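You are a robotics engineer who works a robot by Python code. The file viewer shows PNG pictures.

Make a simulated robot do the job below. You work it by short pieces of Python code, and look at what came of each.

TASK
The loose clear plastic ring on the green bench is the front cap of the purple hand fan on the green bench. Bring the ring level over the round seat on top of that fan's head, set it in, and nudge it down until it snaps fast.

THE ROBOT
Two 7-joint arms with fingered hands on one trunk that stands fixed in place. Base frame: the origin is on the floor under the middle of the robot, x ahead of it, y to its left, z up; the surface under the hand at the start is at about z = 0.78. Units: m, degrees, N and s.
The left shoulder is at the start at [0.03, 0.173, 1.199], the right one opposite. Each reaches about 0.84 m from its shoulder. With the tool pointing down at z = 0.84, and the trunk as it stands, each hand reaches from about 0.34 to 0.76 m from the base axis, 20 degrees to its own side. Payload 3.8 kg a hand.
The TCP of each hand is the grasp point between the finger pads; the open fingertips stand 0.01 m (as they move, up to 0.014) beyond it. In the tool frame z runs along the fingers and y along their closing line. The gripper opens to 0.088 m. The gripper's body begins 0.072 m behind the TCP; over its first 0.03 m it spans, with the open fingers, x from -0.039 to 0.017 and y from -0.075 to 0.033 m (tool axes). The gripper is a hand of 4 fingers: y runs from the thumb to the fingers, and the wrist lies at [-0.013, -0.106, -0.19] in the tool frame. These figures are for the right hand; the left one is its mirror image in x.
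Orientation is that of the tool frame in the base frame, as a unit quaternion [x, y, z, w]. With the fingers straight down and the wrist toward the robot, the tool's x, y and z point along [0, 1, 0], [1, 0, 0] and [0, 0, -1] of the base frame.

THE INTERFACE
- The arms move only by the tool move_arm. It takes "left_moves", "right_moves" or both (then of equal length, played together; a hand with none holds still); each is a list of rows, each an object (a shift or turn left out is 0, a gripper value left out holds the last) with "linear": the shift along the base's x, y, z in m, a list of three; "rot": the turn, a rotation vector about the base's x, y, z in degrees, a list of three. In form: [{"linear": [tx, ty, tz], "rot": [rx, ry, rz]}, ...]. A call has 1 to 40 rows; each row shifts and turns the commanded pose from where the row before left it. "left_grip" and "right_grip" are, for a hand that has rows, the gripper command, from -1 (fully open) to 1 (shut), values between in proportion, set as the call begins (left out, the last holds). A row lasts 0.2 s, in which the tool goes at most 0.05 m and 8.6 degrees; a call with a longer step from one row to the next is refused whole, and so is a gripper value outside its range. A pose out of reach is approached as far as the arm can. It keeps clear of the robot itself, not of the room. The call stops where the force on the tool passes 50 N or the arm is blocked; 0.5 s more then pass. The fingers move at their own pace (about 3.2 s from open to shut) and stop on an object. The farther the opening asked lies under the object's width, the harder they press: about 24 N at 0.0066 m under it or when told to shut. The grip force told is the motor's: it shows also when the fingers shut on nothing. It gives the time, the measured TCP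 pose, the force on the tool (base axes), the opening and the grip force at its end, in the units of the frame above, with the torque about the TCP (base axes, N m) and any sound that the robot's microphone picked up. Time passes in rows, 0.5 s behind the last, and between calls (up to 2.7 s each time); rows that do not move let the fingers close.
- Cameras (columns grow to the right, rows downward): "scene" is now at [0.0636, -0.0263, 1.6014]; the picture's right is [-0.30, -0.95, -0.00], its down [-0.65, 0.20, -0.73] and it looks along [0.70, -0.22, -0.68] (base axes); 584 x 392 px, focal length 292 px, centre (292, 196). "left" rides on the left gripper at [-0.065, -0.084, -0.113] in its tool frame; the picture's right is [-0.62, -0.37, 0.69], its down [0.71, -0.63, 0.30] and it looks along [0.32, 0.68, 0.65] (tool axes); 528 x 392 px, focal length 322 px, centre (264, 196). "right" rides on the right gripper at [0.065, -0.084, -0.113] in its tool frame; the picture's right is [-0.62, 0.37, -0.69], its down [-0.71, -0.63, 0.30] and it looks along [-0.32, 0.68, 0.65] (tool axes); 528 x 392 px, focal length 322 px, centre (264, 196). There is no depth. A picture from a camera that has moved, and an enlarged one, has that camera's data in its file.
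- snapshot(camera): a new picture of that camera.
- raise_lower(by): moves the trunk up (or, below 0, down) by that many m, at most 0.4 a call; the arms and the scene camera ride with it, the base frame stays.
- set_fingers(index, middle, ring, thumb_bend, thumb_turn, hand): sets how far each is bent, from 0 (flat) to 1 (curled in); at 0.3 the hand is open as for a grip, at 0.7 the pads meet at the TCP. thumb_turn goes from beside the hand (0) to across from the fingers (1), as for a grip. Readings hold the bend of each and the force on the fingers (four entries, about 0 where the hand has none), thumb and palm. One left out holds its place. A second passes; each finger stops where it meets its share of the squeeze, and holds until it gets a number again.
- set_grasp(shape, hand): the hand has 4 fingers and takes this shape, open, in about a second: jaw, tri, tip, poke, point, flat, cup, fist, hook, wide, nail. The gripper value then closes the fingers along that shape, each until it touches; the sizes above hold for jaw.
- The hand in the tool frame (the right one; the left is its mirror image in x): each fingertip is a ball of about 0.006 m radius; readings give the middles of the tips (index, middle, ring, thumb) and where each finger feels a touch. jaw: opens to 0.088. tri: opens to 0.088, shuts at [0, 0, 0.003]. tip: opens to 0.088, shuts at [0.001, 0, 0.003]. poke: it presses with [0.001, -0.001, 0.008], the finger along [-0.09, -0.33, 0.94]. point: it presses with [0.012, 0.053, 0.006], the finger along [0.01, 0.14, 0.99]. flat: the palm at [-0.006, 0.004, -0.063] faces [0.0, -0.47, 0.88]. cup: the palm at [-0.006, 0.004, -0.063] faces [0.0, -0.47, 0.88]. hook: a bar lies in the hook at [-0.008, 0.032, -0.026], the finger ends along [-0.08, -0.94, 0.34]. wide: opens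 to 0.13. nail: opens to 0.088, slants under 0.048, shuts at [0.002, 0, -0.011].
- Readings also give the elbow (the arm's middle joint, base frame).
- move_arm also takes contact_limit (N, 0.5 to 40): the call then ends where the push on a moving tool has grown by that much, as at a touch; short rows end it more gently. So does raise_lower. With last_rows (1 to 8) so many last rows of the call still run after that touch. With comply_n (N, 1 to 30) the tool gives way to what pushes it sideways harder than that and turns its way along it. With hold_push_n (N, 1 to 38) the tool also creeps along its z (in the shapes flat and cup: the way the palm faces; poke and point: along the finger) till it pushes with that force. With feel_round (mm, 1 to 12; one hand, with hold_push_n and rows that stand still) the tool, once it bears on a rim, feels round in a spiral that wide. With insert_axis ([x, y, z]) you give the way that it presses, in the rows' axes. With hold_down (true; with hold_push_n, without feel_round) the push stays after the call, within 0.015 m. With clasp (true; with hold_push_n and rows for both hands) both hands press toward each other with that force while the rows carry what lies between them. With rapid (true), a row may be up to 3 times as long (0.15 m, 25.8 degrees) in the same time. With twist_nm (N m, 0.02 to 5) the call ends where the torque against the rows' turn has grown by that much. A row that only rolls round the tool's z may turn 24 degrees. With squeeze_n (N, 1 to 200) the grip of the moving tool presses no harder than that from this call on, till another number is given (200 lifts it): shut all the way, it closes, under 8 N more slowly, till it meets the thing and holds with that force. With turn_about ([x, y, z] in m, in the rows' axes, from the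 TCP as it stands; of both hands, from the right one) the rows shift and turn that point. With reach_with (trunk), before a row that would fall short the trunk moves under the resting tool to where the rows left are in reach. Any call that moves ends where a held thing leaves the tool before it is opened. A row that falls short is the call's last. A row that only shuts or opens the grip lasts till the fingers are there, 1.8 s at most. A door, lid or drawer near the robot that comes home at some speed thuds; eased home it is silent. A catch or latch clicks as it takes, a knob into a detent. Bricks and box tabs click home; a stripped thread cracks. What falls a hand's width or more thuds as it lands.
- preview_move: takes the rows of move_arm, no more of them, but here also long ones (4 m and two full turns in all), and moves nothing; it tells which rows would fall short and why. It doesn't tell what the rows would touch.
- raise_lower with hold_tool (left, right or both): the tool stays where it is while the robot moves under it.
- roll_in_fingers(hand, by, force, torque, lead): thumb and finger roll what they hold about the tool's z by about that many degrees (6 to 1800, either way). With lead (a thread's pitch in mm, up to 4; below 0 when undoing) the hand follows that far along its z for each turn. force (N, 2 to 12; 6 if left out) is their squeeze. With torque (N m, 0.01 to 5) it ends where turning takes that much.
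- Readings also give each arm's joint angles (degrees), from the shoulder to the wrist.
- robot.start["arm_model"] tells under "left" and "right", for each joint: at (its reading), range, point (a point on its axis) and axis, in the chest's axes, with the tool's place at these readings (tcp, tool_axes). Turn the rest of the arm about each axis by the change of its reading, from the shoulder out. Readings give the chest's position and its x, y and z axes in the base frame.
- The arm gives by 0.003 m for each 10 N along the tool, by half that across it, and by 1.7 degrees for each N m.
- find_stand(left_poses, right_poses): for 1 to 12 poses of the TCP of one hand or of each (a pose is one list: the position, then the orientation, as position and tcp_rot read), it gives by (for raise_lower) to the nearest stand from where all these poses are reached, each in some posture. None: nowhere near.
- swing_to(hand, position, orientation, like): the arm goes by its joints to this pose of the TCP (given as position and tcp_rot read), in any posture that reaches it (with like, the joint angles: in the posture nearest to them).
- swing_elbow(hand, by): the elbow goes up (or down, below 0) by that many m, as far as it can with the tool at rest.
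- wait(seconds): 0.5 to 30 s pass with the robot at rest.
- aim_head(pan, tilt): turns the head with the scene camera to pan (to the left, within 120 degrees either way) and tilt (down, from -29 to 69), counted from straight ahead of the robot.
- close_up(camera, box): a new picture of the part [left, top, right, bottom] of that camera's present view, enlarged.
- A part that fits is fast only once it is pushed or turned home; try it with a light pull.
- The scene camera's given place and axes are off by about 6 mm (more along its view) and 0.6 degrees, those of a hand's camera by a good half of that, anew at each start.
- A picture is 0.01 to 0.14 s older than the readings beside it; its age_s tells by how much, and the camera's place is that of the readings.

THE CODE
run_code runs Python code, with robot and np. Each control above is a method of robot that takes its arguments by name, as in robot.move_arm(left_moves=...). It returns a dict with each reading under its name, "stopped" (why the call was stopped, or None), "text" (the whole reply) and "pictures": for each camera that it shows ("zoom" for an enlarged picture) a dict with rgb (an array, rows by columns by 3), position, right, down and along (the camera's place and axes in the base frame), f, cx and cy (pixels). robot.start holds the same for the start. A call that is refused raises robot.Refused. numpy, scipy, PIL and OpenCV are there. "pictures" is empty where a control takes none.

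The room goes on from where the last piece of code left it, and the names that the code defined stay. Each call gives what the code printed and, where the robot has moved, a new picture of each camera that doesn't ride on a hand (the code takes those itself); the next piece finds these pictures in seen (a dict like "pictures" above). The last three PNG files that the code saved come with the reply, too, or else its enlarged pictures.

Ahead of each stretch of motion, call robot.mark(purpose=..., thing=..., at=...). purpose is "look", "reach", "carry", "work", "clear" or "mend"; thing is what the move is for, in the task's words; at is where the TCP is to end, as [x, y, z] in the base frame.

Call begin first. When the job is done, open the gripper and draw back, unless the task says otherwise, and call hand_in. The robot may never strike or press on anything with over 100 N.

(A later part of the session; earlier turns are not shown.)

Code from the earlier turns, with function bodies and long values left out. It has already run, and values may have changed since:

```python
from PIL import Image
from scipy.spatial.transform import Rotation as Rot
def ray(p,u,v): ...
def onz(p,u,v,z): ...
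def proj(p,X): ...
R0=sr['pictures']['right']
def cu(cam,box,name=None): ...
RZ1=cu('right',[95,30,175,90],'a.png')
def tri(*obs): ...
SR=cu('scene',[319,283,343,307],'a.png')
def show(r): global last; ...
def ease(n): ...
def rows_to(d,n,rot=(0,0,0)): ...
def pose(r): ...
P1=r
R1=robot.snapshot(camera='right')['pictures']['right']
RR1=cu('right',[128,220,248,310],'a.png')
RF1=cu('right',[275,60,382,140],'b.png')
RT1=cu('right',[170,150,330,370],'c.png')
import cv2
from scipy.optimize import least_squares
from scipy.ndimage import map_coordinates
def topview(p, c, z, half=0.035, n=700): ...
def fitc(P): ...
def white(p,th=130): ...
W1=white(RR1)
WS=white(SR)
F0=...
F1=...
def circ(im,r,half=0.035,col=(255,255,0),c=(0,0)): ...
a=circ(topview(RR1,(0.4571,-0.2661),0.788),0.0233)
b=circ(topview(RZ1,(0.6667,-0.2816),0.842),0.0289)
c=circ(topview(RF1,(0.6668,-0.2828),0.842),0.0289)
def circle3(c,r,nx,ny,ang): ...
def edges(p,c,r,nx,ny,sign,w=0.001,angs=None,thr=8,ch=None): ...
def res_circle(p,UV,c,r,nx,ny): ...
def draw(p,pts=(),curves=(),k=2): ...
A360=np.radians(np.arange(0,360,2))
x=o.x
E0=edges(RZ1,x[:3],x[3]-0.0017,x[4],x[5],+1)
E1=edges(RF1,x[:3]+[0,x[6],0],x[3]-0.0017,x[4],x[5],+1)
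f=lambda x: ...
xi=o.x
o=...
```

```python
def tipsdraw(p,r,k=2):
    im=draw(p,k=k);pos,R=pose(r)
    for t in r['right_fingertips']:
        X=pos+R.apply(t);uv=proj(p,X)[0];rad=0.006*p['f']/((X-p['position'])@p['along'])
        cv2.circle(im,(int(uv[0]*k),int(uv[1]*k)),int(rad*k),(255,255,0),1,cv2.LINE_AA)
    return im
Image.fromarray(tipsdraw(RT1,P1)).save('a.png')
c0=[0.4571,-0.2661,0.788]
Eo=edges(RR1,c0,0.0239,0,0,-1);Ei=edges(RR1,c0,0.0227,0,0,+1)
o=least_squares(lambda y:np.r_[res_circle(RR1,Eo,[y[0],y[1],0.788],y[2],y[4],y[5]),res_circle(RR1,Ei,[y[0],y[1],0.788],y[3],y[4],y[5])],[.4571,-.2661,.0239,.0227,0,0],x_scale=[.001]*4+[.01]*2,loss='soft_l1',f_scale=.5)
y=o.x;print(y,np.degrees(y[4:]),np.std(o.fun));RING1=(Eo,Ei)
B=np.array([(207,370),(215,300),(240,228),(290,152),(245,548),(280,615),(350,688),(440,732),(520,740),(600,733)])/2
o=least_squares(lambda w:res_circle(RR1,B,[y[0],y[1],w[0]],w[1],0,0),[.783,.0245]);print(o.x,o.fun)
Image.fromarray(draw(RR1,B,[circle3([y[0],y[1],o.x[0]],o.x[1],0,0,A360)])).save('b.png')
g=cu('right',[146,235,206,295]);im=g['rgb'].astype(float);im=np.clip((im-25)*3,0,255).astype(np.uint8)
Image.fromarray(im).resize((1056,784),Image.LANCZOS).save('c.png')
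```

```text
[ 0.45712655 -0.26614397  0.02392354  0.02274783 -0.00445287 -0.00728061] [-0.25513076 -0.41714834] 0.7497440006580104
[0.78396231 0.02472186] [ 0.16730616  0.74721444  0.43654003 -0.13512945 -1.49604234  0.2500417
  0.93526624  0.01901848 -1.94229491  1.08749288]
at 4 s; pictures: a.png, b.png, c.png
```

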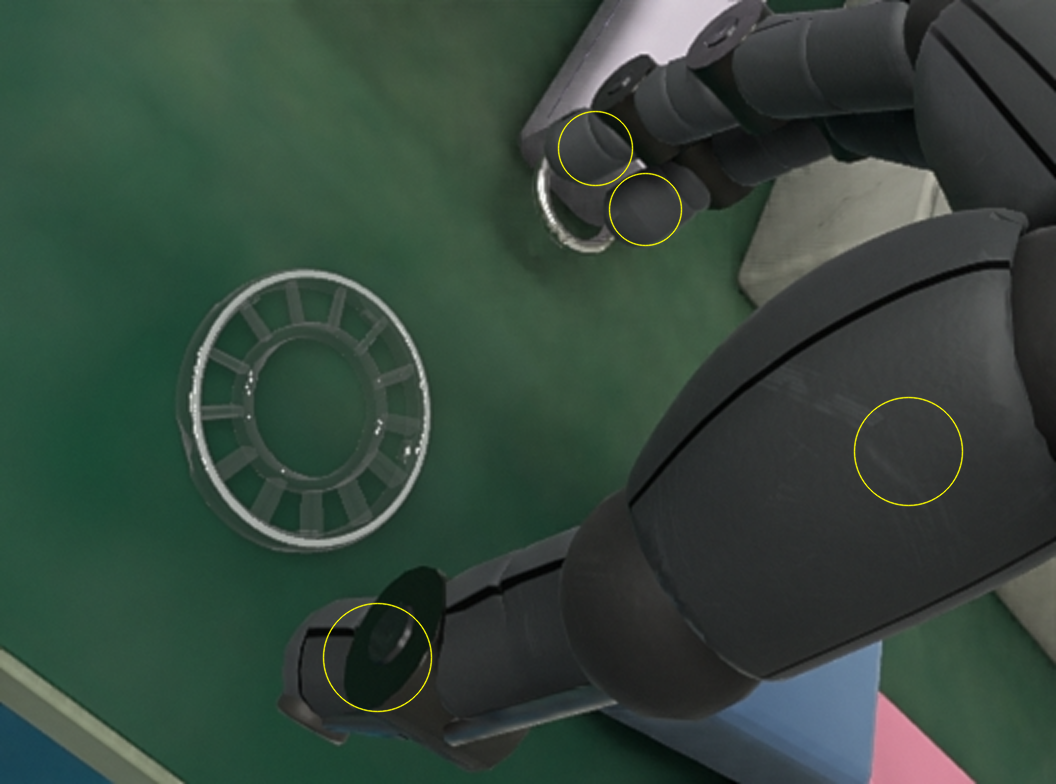

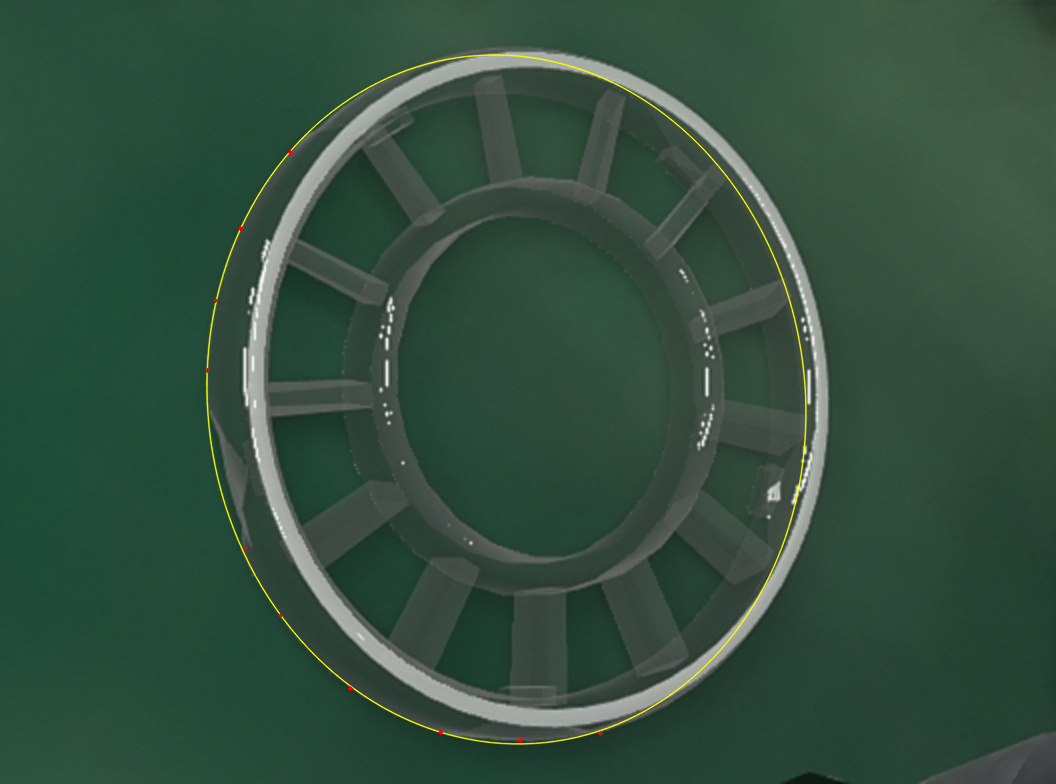

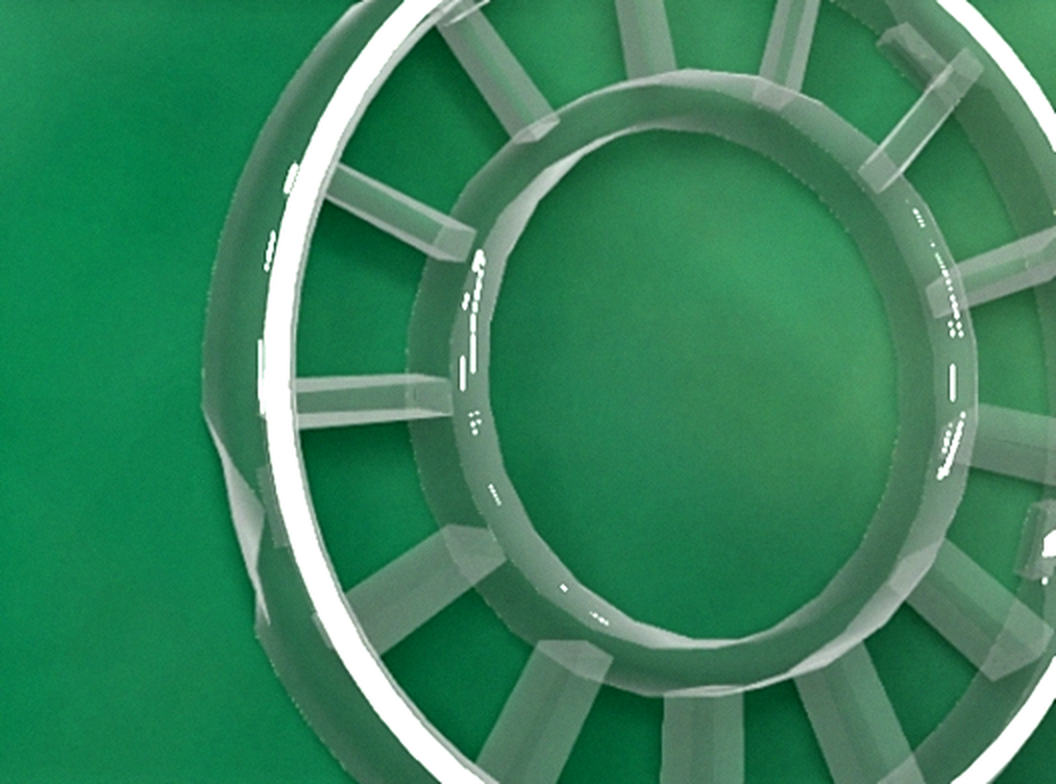

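```python
tgt=np.array([0.457,-0.2662,0.803])
robot.mark(purpose='reach',thing='clear plastic ring',at=[0.457,-0.2662,0.791])
r=robot.move_arm(right_moves=rows_to(tgt-np.array([0.4481,-0.2643,0.8508]),5),right_grip=-0.45)
show(r);P2=r
R2=robot.snapshot(camera='right')['pictures']['right']
print(R2['position'])
Image.fromarray(tipsdraw(R2,P2)).save('a.png')
u,v=proj(R2,c0)[0]
RR2=cu('right',[u-94,v-70,u+94,v+70])
Image.fromarray(tipsdraw(RR2,P2)).save('b.png')
u,v=proj(R2,xi[:3])[0]
RF2=cu('right',[u-70,v-40,u+38,v+40],'c.png')
```

```text
stopped None
time_s 5.0
right_position [0.4563, -0.2672, 0.8022]
right_tcp_rot [0.707, 0.707, -0.001, 0.0]
right_force [0.4, -0.5, 0.0]
right_ft_torque [-0.01, 0.04, -0.01]
right_width 0.064
right_grip_force 0.0
right_bend [0.41, 0.41, 0.95, 0.4, 0.99]
right_finger forces [0.0, 0.0, 0.0, 0.1, 0.0, 0.1]
right_fingertips [[0.0074, 0.0381, 0.0029], [-0.0082, 0.0387, 0.0035], [-0.0212, -0.0063, -0.0462], [0.0001, -0.038, 0.0028]]
right joints allow a turn about the tool's z of [330.0, -200.0]
[ 0.3715 -0.202   0.913 ]
at 5 s; pictures: scene, a.png, b.png, c.png
```

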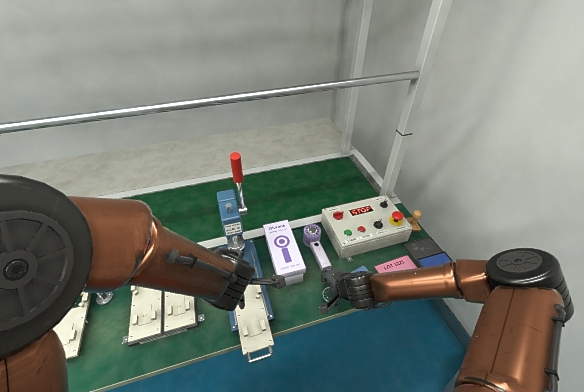

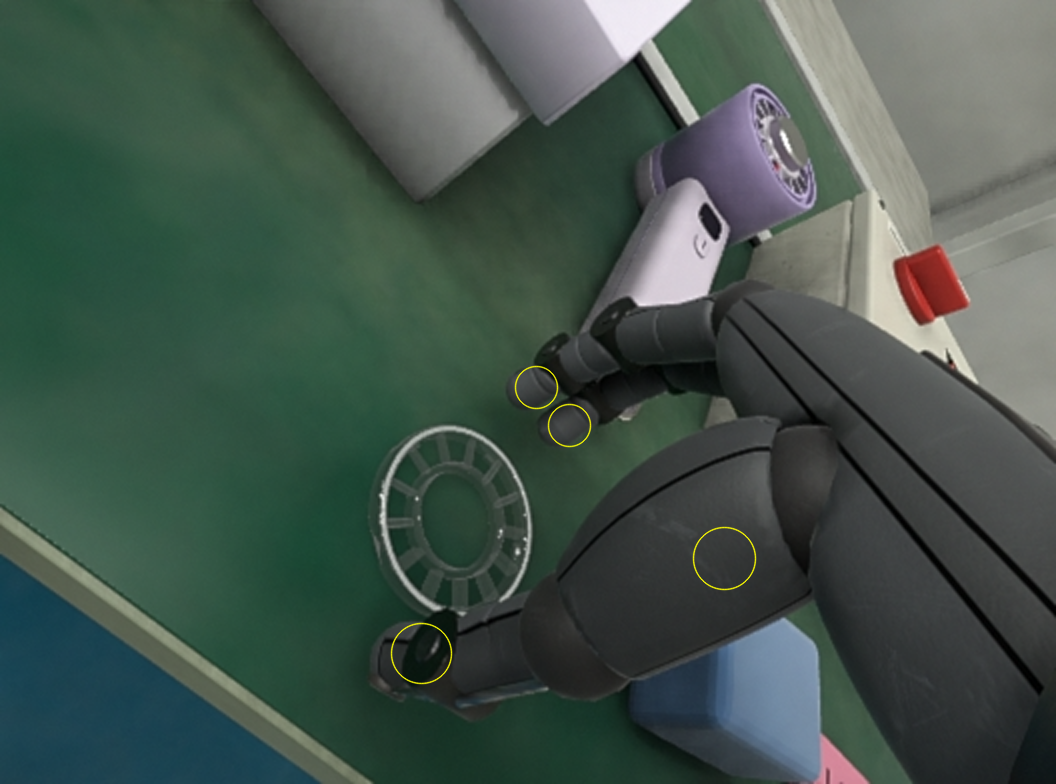

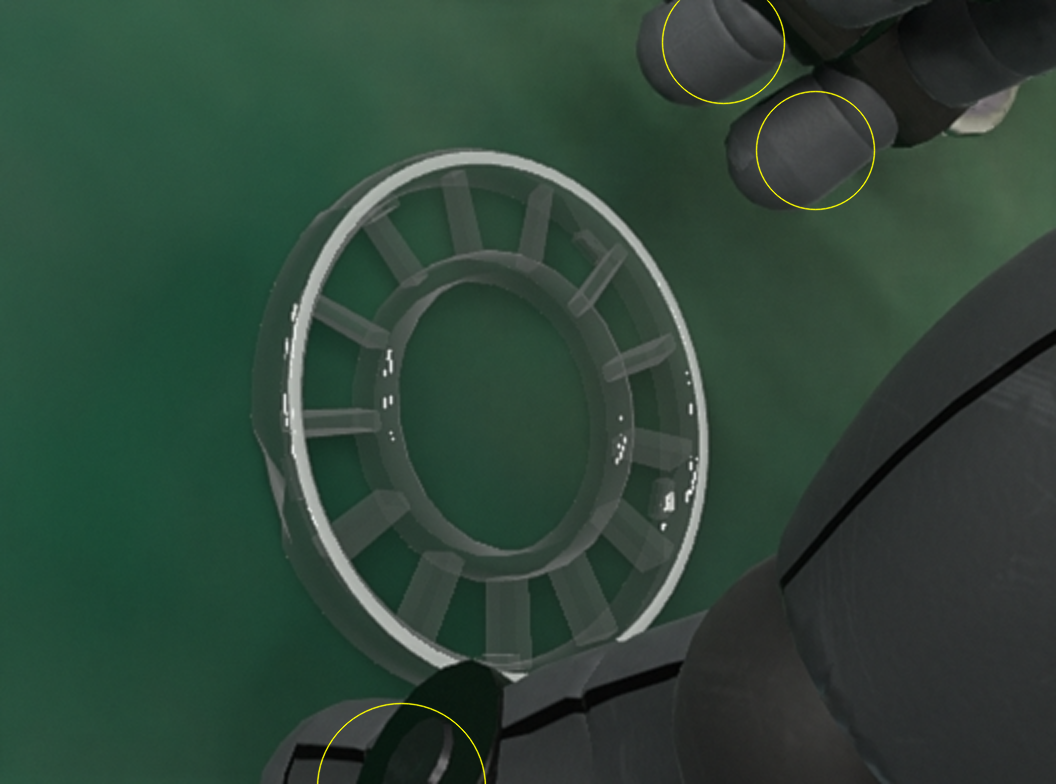

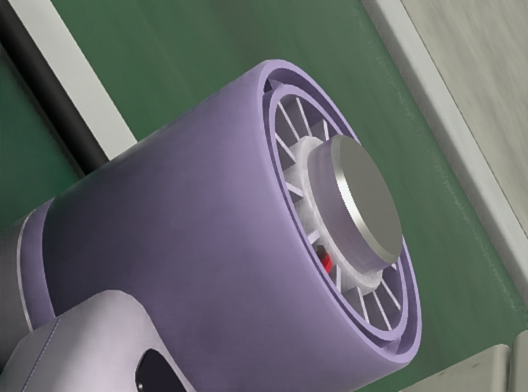

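```python
def ringfit(p,c,ro,ri,nx=0,ny=0,it=3,w=0.0015,angs=None,thr=10):
    y=np.r_[c,nx,ny]
    for k in range(it):
        Eo=edges(p,y[:3],ro,y[3],y[4],-1,w=w,angs=angs,thr=thr);Ei=edges(p,y[:3],ri,y[3],y[4],+1,w=w,angs=angs,thr=thr)
        o=least_squares(lambda y:np.r_[res_circle(p,Eo,y[:3],ro,y[3],y[4]),res_circle(p,Ei,y[:3],ri,y[3],y[4])],y,x_scale=[.001]*3+[.01]*2,loss='cauchy',f_scale=.5)
        y=o.x;w=max(w*.6,0.0005)
    return y,Eo,Ei,np.median(abs(o.fun))
y2,Eo2,Ei2,e=ringfit(RR2,c0,0.02392,0.02275);print(y2,e,len(Eo2))
def f(y):
    return np.r_[res_circle(RR1,RING1[0],y[:3],y[3],y[5],y[6]),res_circle(RR1,RING1[1],y[:3],y[4],y[5],y[6]),res_circle(RR2,Eo2,y[:3],y[3],y[5],y[6]),res_circle(RR2,Ei2,y[:3],y[4],y[5],y[6])]
o=least_squares(f,np.r_[c0,.0239,.0227,0,0],x_scale=[.001]*5+[.01]*2);print(o.x,np.std(o.fun))
```

```text
[ 0.45682344 -0.26725827  0.78561716 -0.00555478 -0.00780409] 0.12277752059273626 103
[ 0.46118685 -0.26948628  0.77991088  0.02491734  0.02367    -0.00899476
 -0.00117768] 2.329383956667128
at 5 s; pictures: none, as the robot has not moved
```

```python
rows=[{'linear':[0.0005,0,-0.003]},{'linear':[0,0,-0.002]},{'linear':[0,0,-0.0015]}]+[{'linear':[0,0,-0.001]}]*10
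r=robot.move_arm(right_moves=rows,contact_limit=2.5)
show(r);P3=r
print(r['text'][:300])
R3=robot.snapshot(camera='right')['pictures']['right'];print(R3['position'])
RR3=cu('right',[130,165,385,355])
Image.fromarray(tipsdraw(RR3,P3)).save('b.png')
```

```text
stopped stopped in row 11 (right hand): the force on the tool changed by as much as was asked; the commanded pose now lies on the row's line, as far along as the tool got
time_s 7.6
right_position [0.4575, -0.2692, 0.7902]
right_tcp_rot [0.707, 0.707, 0.0, 0.001]
right_force [-0.1, -0.5, 1.0]
right_ft_torque [0.01, -0.02, -0.01]
right_width 0.0639
right_grip_force 0.1
right_bend [0.41, 0.41, 0.95, 0.4, 0.99]
right_finger forces [0.1, 1.0, 0.0, 0.0, 0.0, 0.0]
right_fingertips [[0.0074, 0.0381, 0.0029], [-0.0082, 0.0387, 0.0035], [-0.0212, -0.0063, -0.0462], [0.0001, -0.038, 0.0028]]
right_touch [None, [-0.0108, 0.0378, 0.0098], None, None]
right joints allow a turn about the tool's z of [330.0, -200.0]
stopped in row 11 (right hand) the force on the tool changed by as much as was asked; the commanded pose now lies on the row's line, as far along as the tool got
time_s: 7.6
left_position: [0.4288, -0.0153, 1.0202]
left_tcp_rot: [0.708, 0.706, 0.0, 0.0]
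left_force: [0.9, 0.5, -0.2]
left_ft_torque: [-0.03, 0.01, 0.02]
left_width: 0.0876
left_grip_force: 0.0
left_shape: jaw
left_bend: [0.3, 0.3, 0.3, 0.3, 0.97]
left_finger forces: [0.0, 0.0, 0.1, 0.1, 0.0, 0.1
[ 0.3717 -0.2024  0.9032]
at 8 s; pictures: scene, b.png
```

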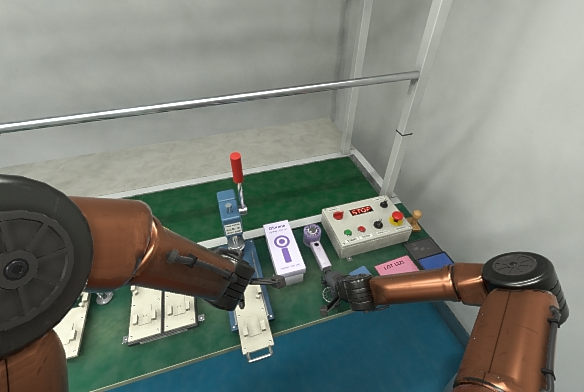

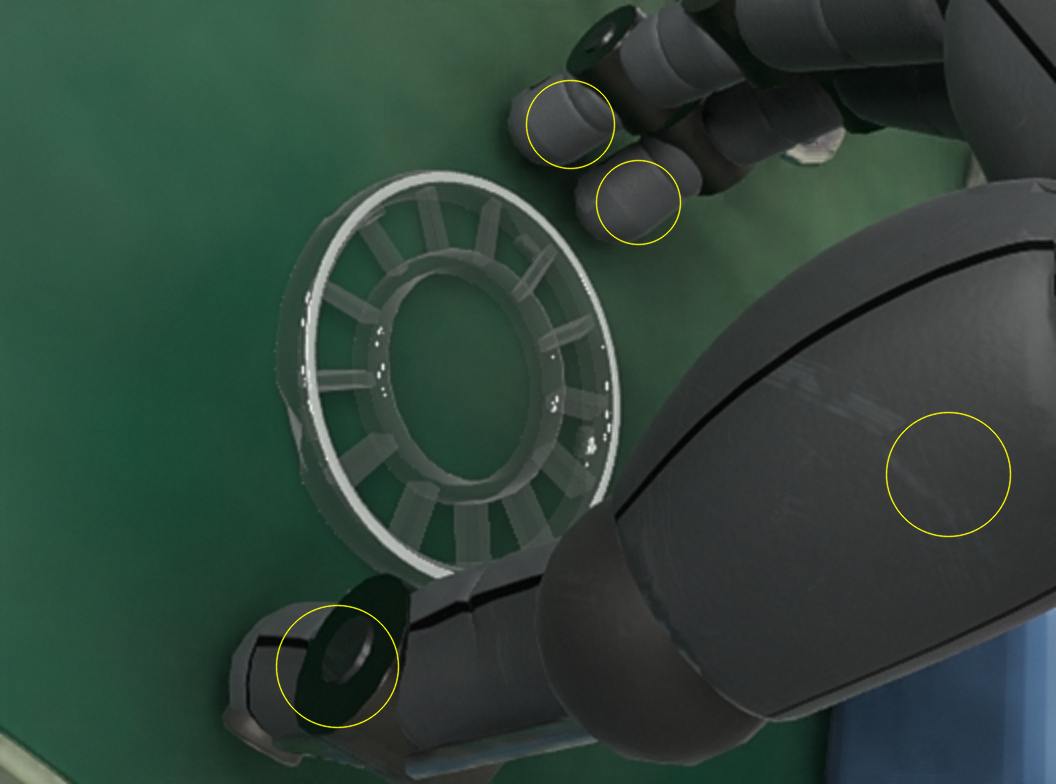

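```python
RO,RI=0.02392,0.02275
CAM=np.array([0.0655,-0.0845,-0.1125])
def tool_from_cam(p,r):
    _,R=pose(r);return p['position']-R.apply(CAM),R
y3,_,_,e=ringfit(RR3,y2[:3],RO,RI,w=0.002,it=4);T,R=tool_from_cam(RR3,P3);print(y3,e,'rel',y3[:3]-T)
if np.linalg.norm((y3[:3]-T)[:2])<0.003:
    robot.mark(purpose='reach',thing='clear plastic ring',at=[0.457,-0.268,0.790])
    r=robot.move_arm(right_moves=[{'linear':[0,0,0]}],right_grip=1,squeeze_n=6)
    show(r);P4=r
    RR4=cu('right',[130,165,385,355])
    Image.fromarray(tipsdraw(RR4,P4)).save('b.png')
```

```text
[ 0.45612026 -0.26711599  0.78766397 -0.00300168 -0.00786666] 0.15033647433257888 rel [-0.00023872  0.00094298 -0.00324842]
stopped None
time_s 9.3
right_position [0.4572, -0.2691, 0.7906]
right_tcp_rot [0.707, 0.707, -0.001, 0.0]
right_force [-0.9, 0.5, 2.7]
right_ft_torque [0.01, 0.03, -0.03]
right_width 0.0415
right_grip_force 5.1
right_bend [0.53, 0.51, 0.98, 0.51, 1.0]
right_finger forces [1.6, 1.3, 0.0, 0.0, 4.2, 0.0]
right_fingertips [[0.0075, 0.0238, 0.0035], [-0.0081, 0.0274, 0.0035], [-0.0215, -0.0064, -0.0505], [0.0004, -0.0275, 0.0021]]
left_mean force [-0.02, 0.03, -0.19]
right_mean force [-0.06, 0.09, 1.47]
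right_touch [[0.0064, 0.02, 0.0059], [-0.0065, 0.0227, 0.0066], None, [-0.001, -0.0251, 0.0059]]
right joints allow a turn about the tool's z of [330.0, -200.0]
at 9 s; pictures: scene, b.png
```

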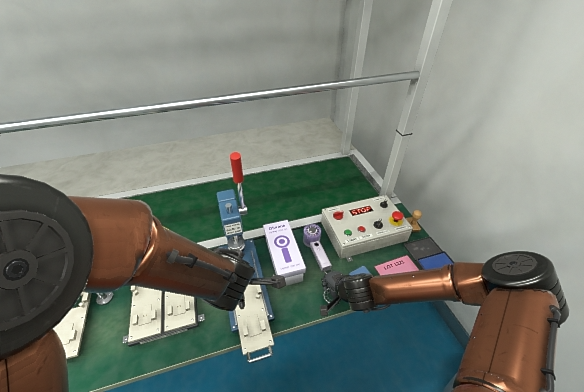

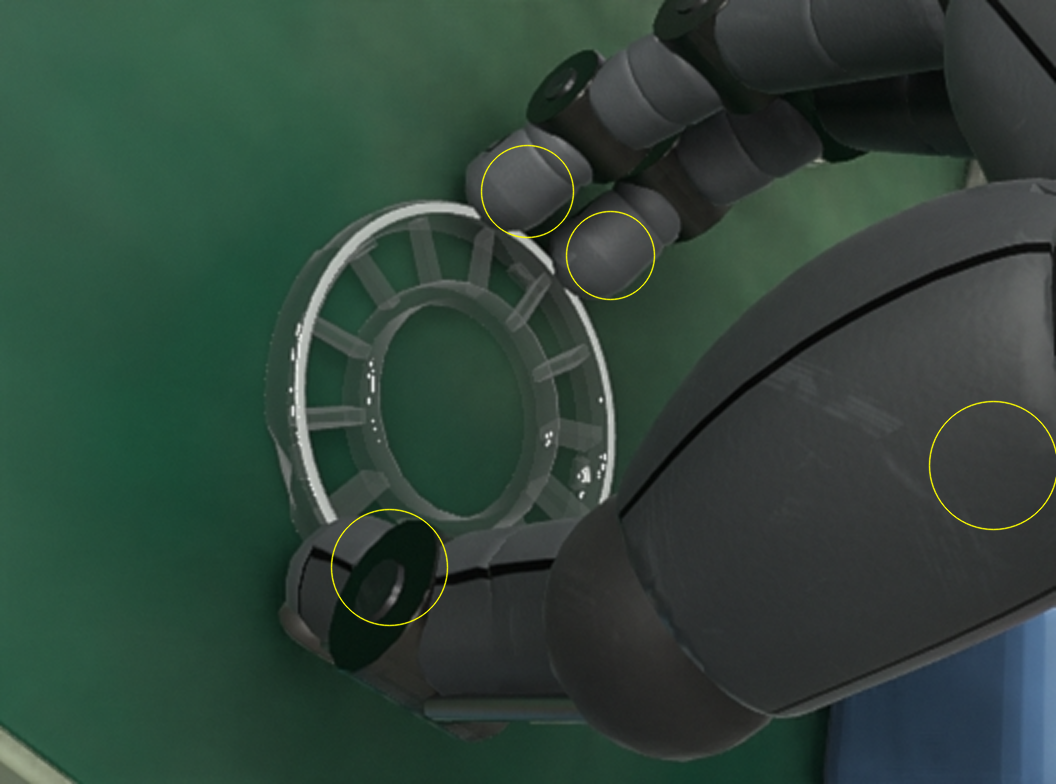

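```python
y4,_,_,e=ringfit(RR4,y3[:3]+[-0.003,-0.002,0],RO,RI,w=0.002,it=4);T,R=tool_from_cam(RR4,P4);print(y4,e,'rel',y4[:3]-T);rel4=y4[:3]-T
robot.mark(purpose='carry',thing='clear plastic ring',at=[0.457,-0.268,0.815])
r=robot.move_arm(right_moves=[{'linear':[0,0,d]} for d in (0.002,0.005,0.008,0.007,0.003)])
show(r);P5=r
RR5=cu('right',[130,165,385,355])
Image.fromarray(tipsdraw(RR5,P5)).save('b.png')
```

```text
[ 0.45203775 -0.26904676  0.78698147 -0.00538722 -0.00727322] 0.1712950585806846 rel [-0.00360311 -0.00058762 -0.00359189]
stopped None
time_s 10.8
right_position [0.4573, -0.2671, 0.8153]
right_tcp_rot [0.707, 0.707, 0.0, 0.0]
right_force [0.0, 0.2, -0.3]
right_ft_torque [-0.01, -0.01, 0.01]
right_width 0.0345
right_grip_force 4.5
right_bend [0.57, 0.53, 1.0, 0.54, 1.0]
right_finger forces [0.8, 2.2, 0.1, 0.0, 2.9, 0.1]
right_fingertips [[0.0067, 0.0196, 0.0031], [-0.0083, 0.0248, 0.0038], [-0.0205, -0.0048, -0.0537], [-0.0004, -0.0232, 0.0018]]
right_touch [[0.0044, 0.0215, 0.0093], [-0.0049, 0.0232, 0.0088], None, [-0.0028, -0.0257, 0.0091]]
right joints allow a turn about the tool's z of [330.0, -200.0]
at 11 s; pictures: scene, b.png
```

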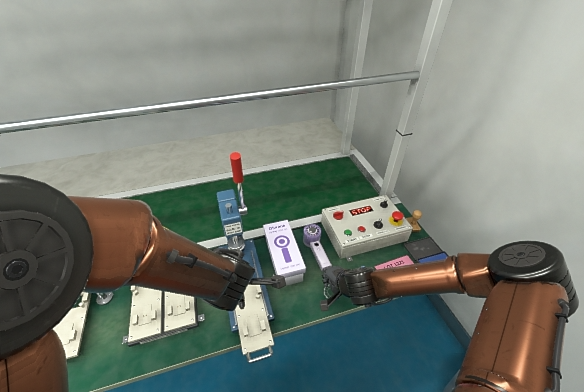

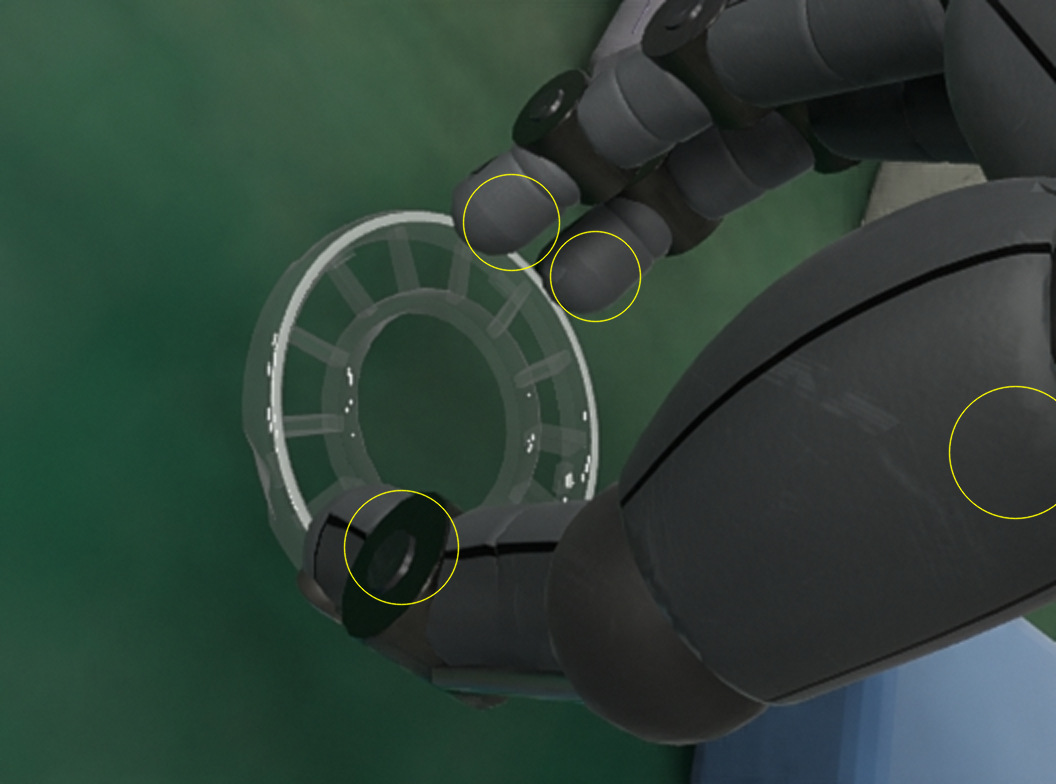

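```python
T,R=tool_from_cam(RR5,P5)
y5,Eo,Ei,e=ringfit(RR5,T+rel4+[0,0,-0.003],RO,RI,w=0.002,it=4);print(y5,np.degrees(y5[3:]),e,len(Eo),'rel',y5[:3]-T);rel5=y5[:3]-T
RR5b=cu('right',[130,165,385,355])
T,R=tool_from_cam(RR5b,P5)
y5b,Eo,Ei,e=ringfit(RR5b,T+rel5,RO,RI,w=0.002,it=4);print(y5b,np.degrees(y5b[3:]),e,len(Eo),'rel',y5b[:3]-T)
def bright(q,name,g=2.2,o=15):
    im=np.clip((q['rgb'].astype(float)-o)*g,0,255).astype(np.uint8)
    Image.fromarray(im).resize((im.shape[1]*2,im.shape[0]*2),Image.LANCZOS).save(name)
bright(cu('right',[225,190,305,250]),'a.png')
bright(cu('right',[180,270,260,330]),'b.png')
bright(cu('scene',[312,280,352,312]),'c.png')
```

```text
[ 0.4534197  -0.26751994  0.80869817  0.00238082  0.02368005] [0.13641089 1.35676675] 0.10487931003893146 67 rel [-0.0044803  -0.00031994 -0.00650183]
[ 0.45341676 -0.26751973  0.80870103  0.00249521  0.02376067] [0.14296514 1.36138593] 0.10342426399777943 67 rel [-0.00448324 -0.00031973 -0.00649897]
at 11 s; pictures: a.png, b.png, c.png
```

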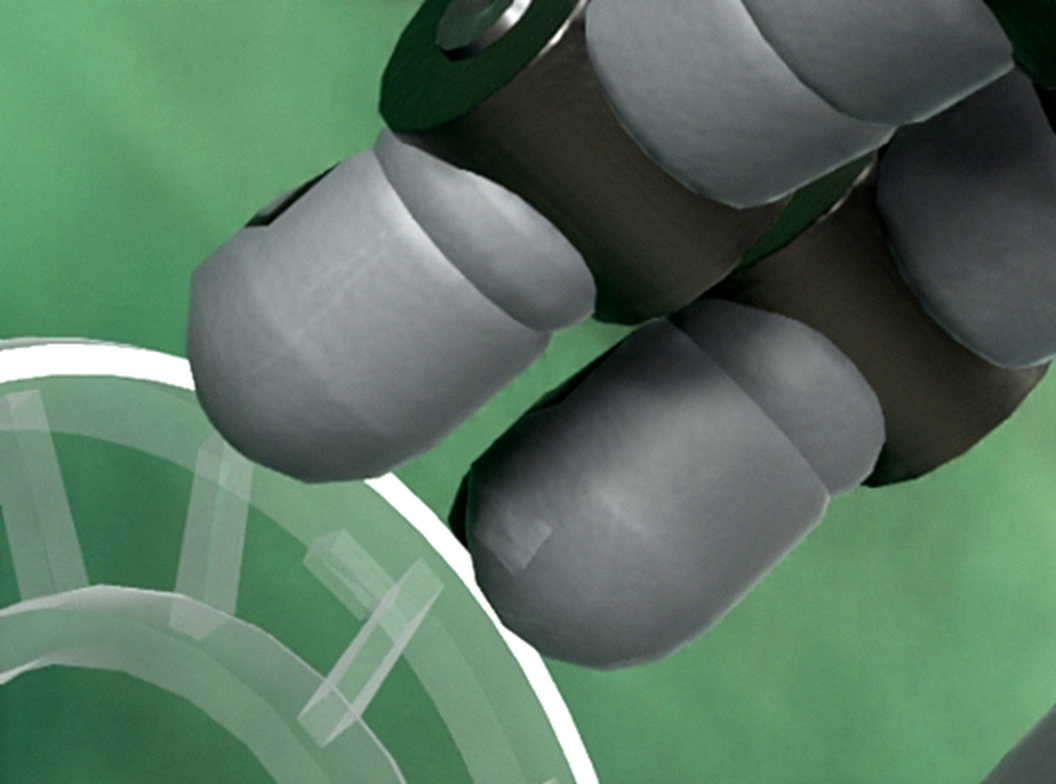

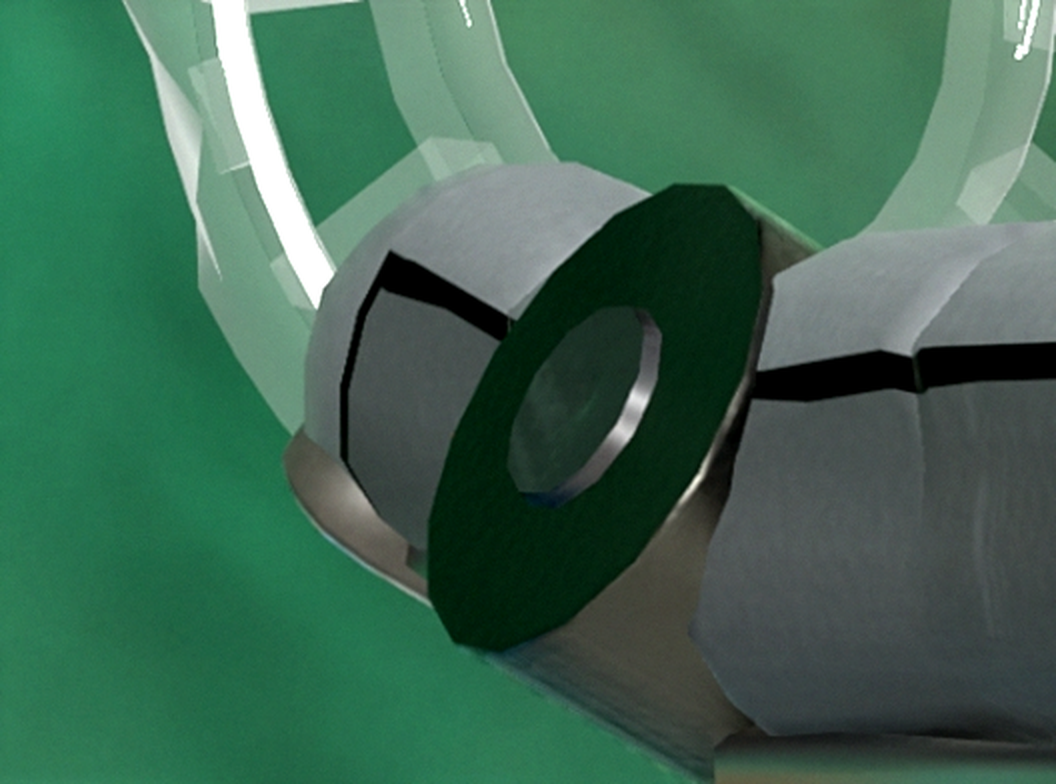

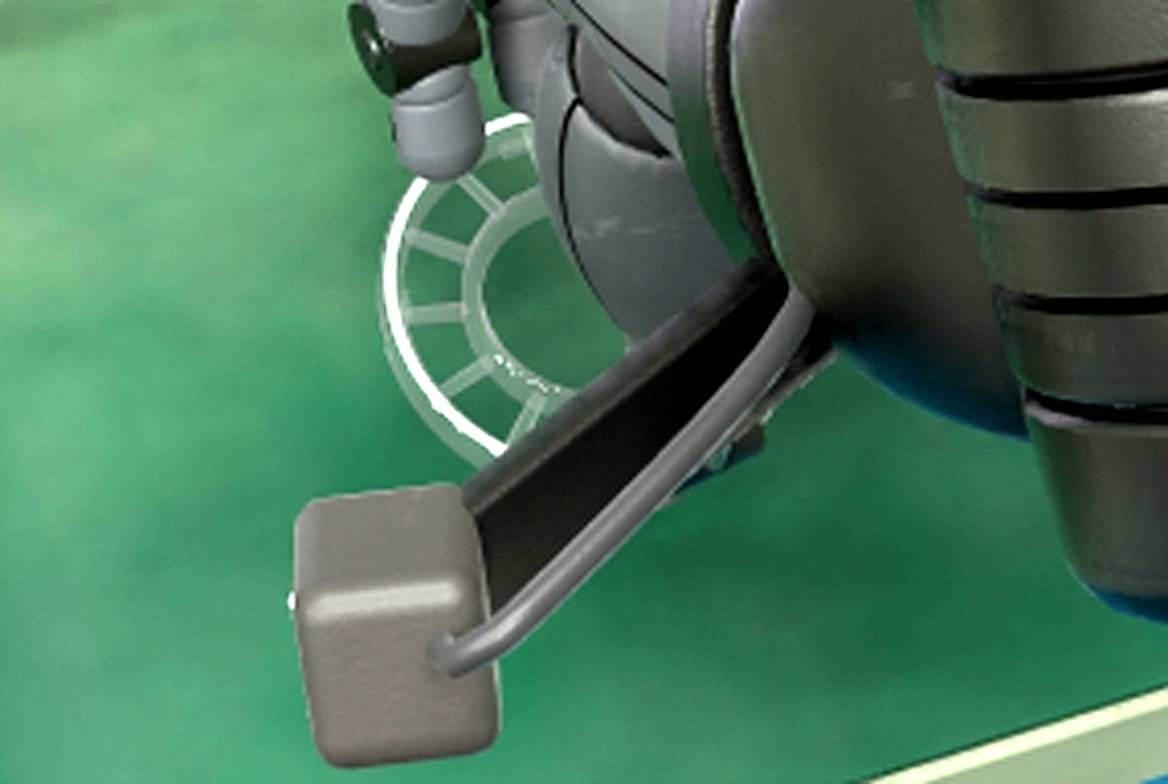

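```python
r=robot.wait(seconds=1.5);show(r);P6=r
RR6=cu('right',[130,165,385,355])
T,R=tool_from_cam(RR6,P6)
y6,Eo,Ei,e=ringfit(RR6,T+rel5,RO,RI,w=0.002,it=4);print(y6,np.degrees(y6[3:]),e,len(Eo),'rel',y6[:3]-T)
```

```text
stopped None
time_s 12.3
right_position [0.4572, -0.2673, 0.8151]
right_tcp_rot [0.707, 0.707, 0.0, 0.0]
right_force [-0.3, -0.9, 0.8]
right_ft_torque [0.0, 0.01, -0.02]
right_width 0.0345
right_grip_force 4.4
right_bend [0.57, 0.53, 1.0, 0.54, 1.0]
right_finger forces [0.9, 2.3, 0.0, 0.1, 3.0, 0.0]
right_fingertips [[0.0067, 0.0196, 0.0031], [-0.0083, 0.0248, 0.0038], [-0.0205, -0.0048, -0.0537], [-0.0004, -0.0232, 0.0018]]
left_mean force [0.22, 0.02, 0.07]
right_mean force [0.01, 0.0, -0.03]
right_touch [[0.004, 0.0223, 0.0092], [-0.0052, 0.023, 0.0087], None, [-0.0029, -0.0258, 0.0091]]
[ 0.45343028 -0.26778021  0.80847042  0.00258033  0.02470748] [0.14784211 1.4156345 ] 0.11137535628831927 67 rel [-0.00446972 -0.00038021 -0.00652958]
at 12 s; pictures: scene, 055_zoom.png
```

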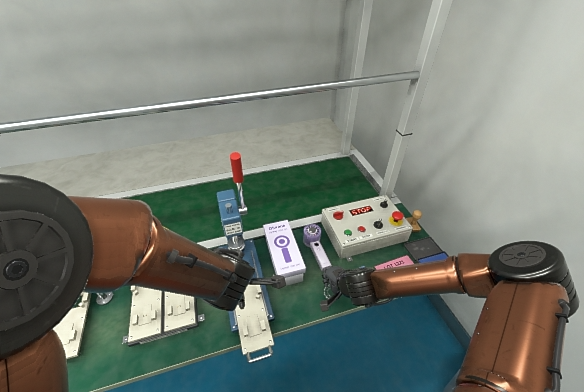

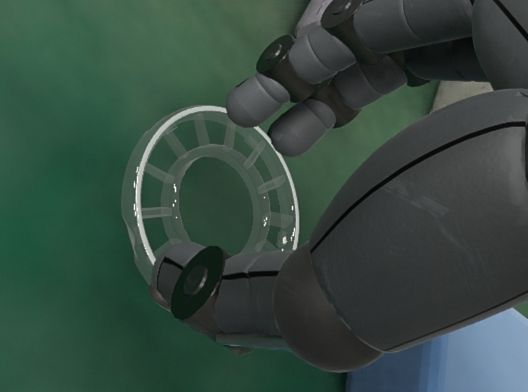

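```python
def planeview(p,c,nx,ny,half=0.035,n=700):
    nn=np.array([nx,ny,1.]);nn/=np.linalg.norm(nn)
    e1=np.array([1.,0,0]);e1-=nn*(nn@e1);e1/=np.linalg.norm(e1);e2=np.cross(nn,e1)
    a=np.linspace(half,-half,n);X,Y=np.meshgrid(a,a,indexing='ij')
    P=(np.array(c)+X[...,None]*e1+Y[...,None]*e2).reshape(-1,3)
    uv=proj(p,P).reshape(n,n,2).astype(np.float32)-0.5
    return cv2.remap(p['rgb'],uv[...,0],uv[...,1],cv2.INTER_CUBIC)
def spokes(im,a0,k=5):
    for i in range(k):
        a=np.radians(a0+360/k*i);cv2.line(im,(int(350-150*np.sin(a)),int(350-150*np.cos(a))),(int(350-330*np.sin(a)),int(350-330*np.cos(a))),(255,255,0),1,cv2.LINE_AA)
    return im
RR6b=cu('right',[165,205,305,310])
a=np.clip((planeview(RR6b,y6[:3]-[0,0,0.0035],y6[3],y6[4]).astype(float)-20)*2.2,0,255).astype(np.uint8)
b=planeview(RZ1,xi[:3]-[0,0,0.0025],xi[4],xi[5])
Image.fromarray(np.hstack([spokes(a,0),spokes(b,2)])).save('a.png')
```

```text
at 12 s; pictures: a.png
```

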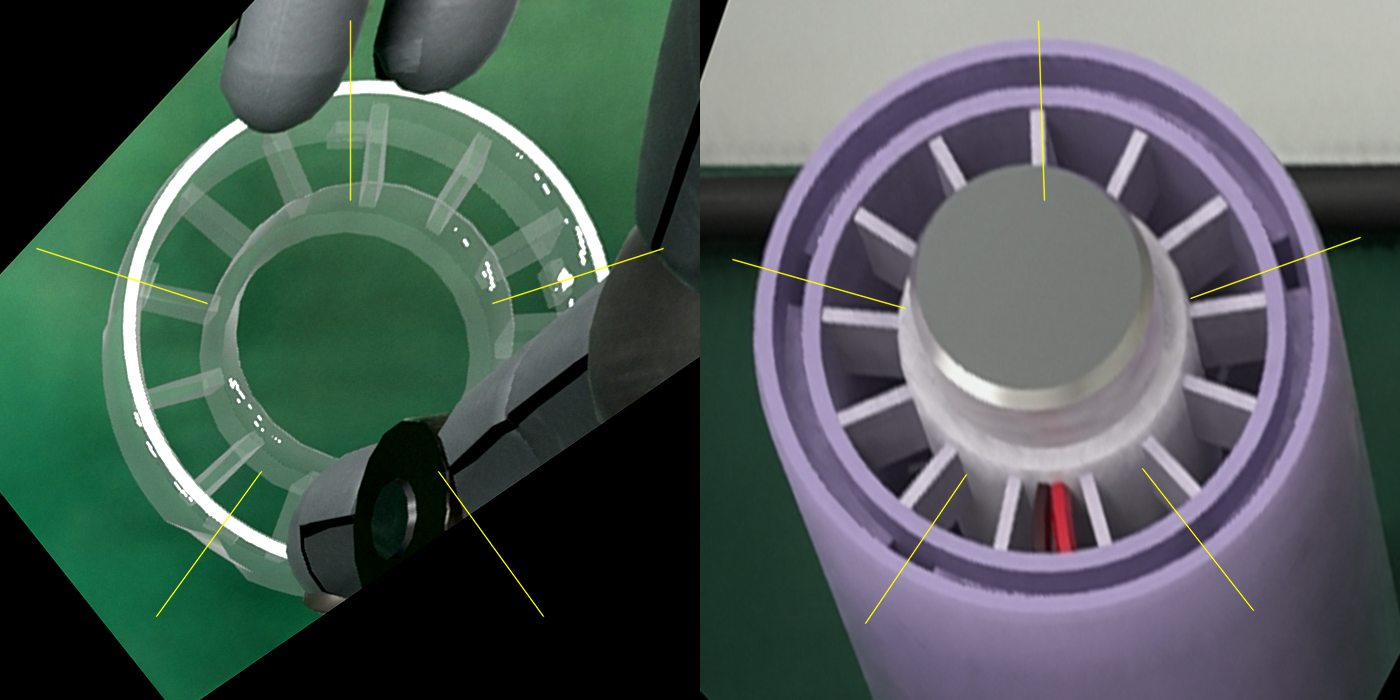

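```python
def unit(nx,ny): 
    n=np.array([nx,ny,1.]);return n/np.linalg.norm(n)
ns=unit(xi[4],xi[5]);nr=unit(y6[3],y6[4])
rv=np.degrees(np.cross(nr,ns))+np.array([0,0,2.0]);print(rv)
rel=Rot.from_rotvec(rv,degrees=True).apply(y6[:3]-T)
goal=np.array([0.6674,-0.2822,0.8416])+ns*0.024-rel;print(goal)
Pa=np.array([0.4575,-0.2673,0.8151])
ctrl=[Pa,Pa+[0.015,-0.001,0.075],goal+[-0.04,0.003,0.025],goal]
n=16;t=np.linspace(0,1,n+1);s=t*t*(3-2*t)*0.6+0.4*t
pts=np.array([(1-u)**3*ctrl[0]+3*u*(1-u)**2*ctrl[1]+3*u*u*(1-u)*ctrl[2]+u**3*ctrl[3] for u in s]);print(pts.round(3))
rows=[{'linear':list(map(float,d)),'rot':list(map(float,rv*w))} for d,w in zip(np.diff(pts,axis=0),ease(n))]
print(robot.preview_move(right_moves=rows)['text'])
robot.mark(purpose='carry',thing='clear plastic ring',at=list(map(float,goal)))
r=robot.move_arm(right_moves=rows);show(r);P7=r
R7=robot.snapshot(camera='right')['pictures']['right']
RR7=cu('right',[130,190,330,340])
Image.fromarray(draw(R7)).save('a.png');Image.fromarray(draw(RR7)).save('b.png')
```

```text
[ 1.90354308 -2.55804262  2.05829102]
[ 0.67055107 -0.28209028  0.87231173]
[[ 0.458 -0.267  0.815]
 [ 0.459 -0.267  0.822]
 [ 0.463 -0.268  0.831]
 [ 0.47  -0.268  0.841]
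 [ 0.48  -0.269  0.851]
 [ 0.495 -0.27   0.861]
 [ 0.512 -0.271  0.869]
 [ 0.533 -0.272  0.876]
 [ 0.555 -0.274  0.881]
 [ 0.577 -0.276  0.884]
 [ 0.599 -0.277  0.885]
 [ 0.619 -0.278  0.885]
 [ 0.636 -0.28   0.883]
 [ 0.649 -0.281  0.88 ]
 [ 0.66  -0.281  0.877]
 [ 0.666 -0.282  0.875]
 [ 0.671 -0.282  0.872]]
every row is in reach
right fingertips at the last pose, as now bent (base frame): [[0.69, -0.275, 0.871], [0.695, -0.289, 0.87], [0.665, -0.305, 0.925], [0.646, -0.283, 0.87]]
stopped None
time_s 16.5
right_position [0.6704, -0.2826, 0.8732]
right_tcp_rot [0.694, 0.719, 0.028, 0.004]
right_force [-0.7, -0.4, 0.0]
right_ft_torque [0.0, 0.0, -0.01]
right_width 0.0345
right_grip_force 4.4
right_bend [0.57, 0.53, 1.0, 0.54, 1.0]
right_finger forces [1.0, 2.2, 0.0, 0.0, 2.9, 0.1]
right_fingertips [[0.0067, 0.0196, 0.0031], [-0.0083, 0.0248, 0.0038], [-0.0205, -0.0048, -0.0537], [-0.0004, -0.0232, 0.0018]]
right_touch [[0.0042, 0.0218, 0.0091], [-0.0048, 0.0231, 0.0088], None, [-0.0034, -0.0256, 0.0098]]
right joints allow a turn about the tool's z of [0.0, 0.0]
at 16 s; pictures: scene, a.png, b.png
```

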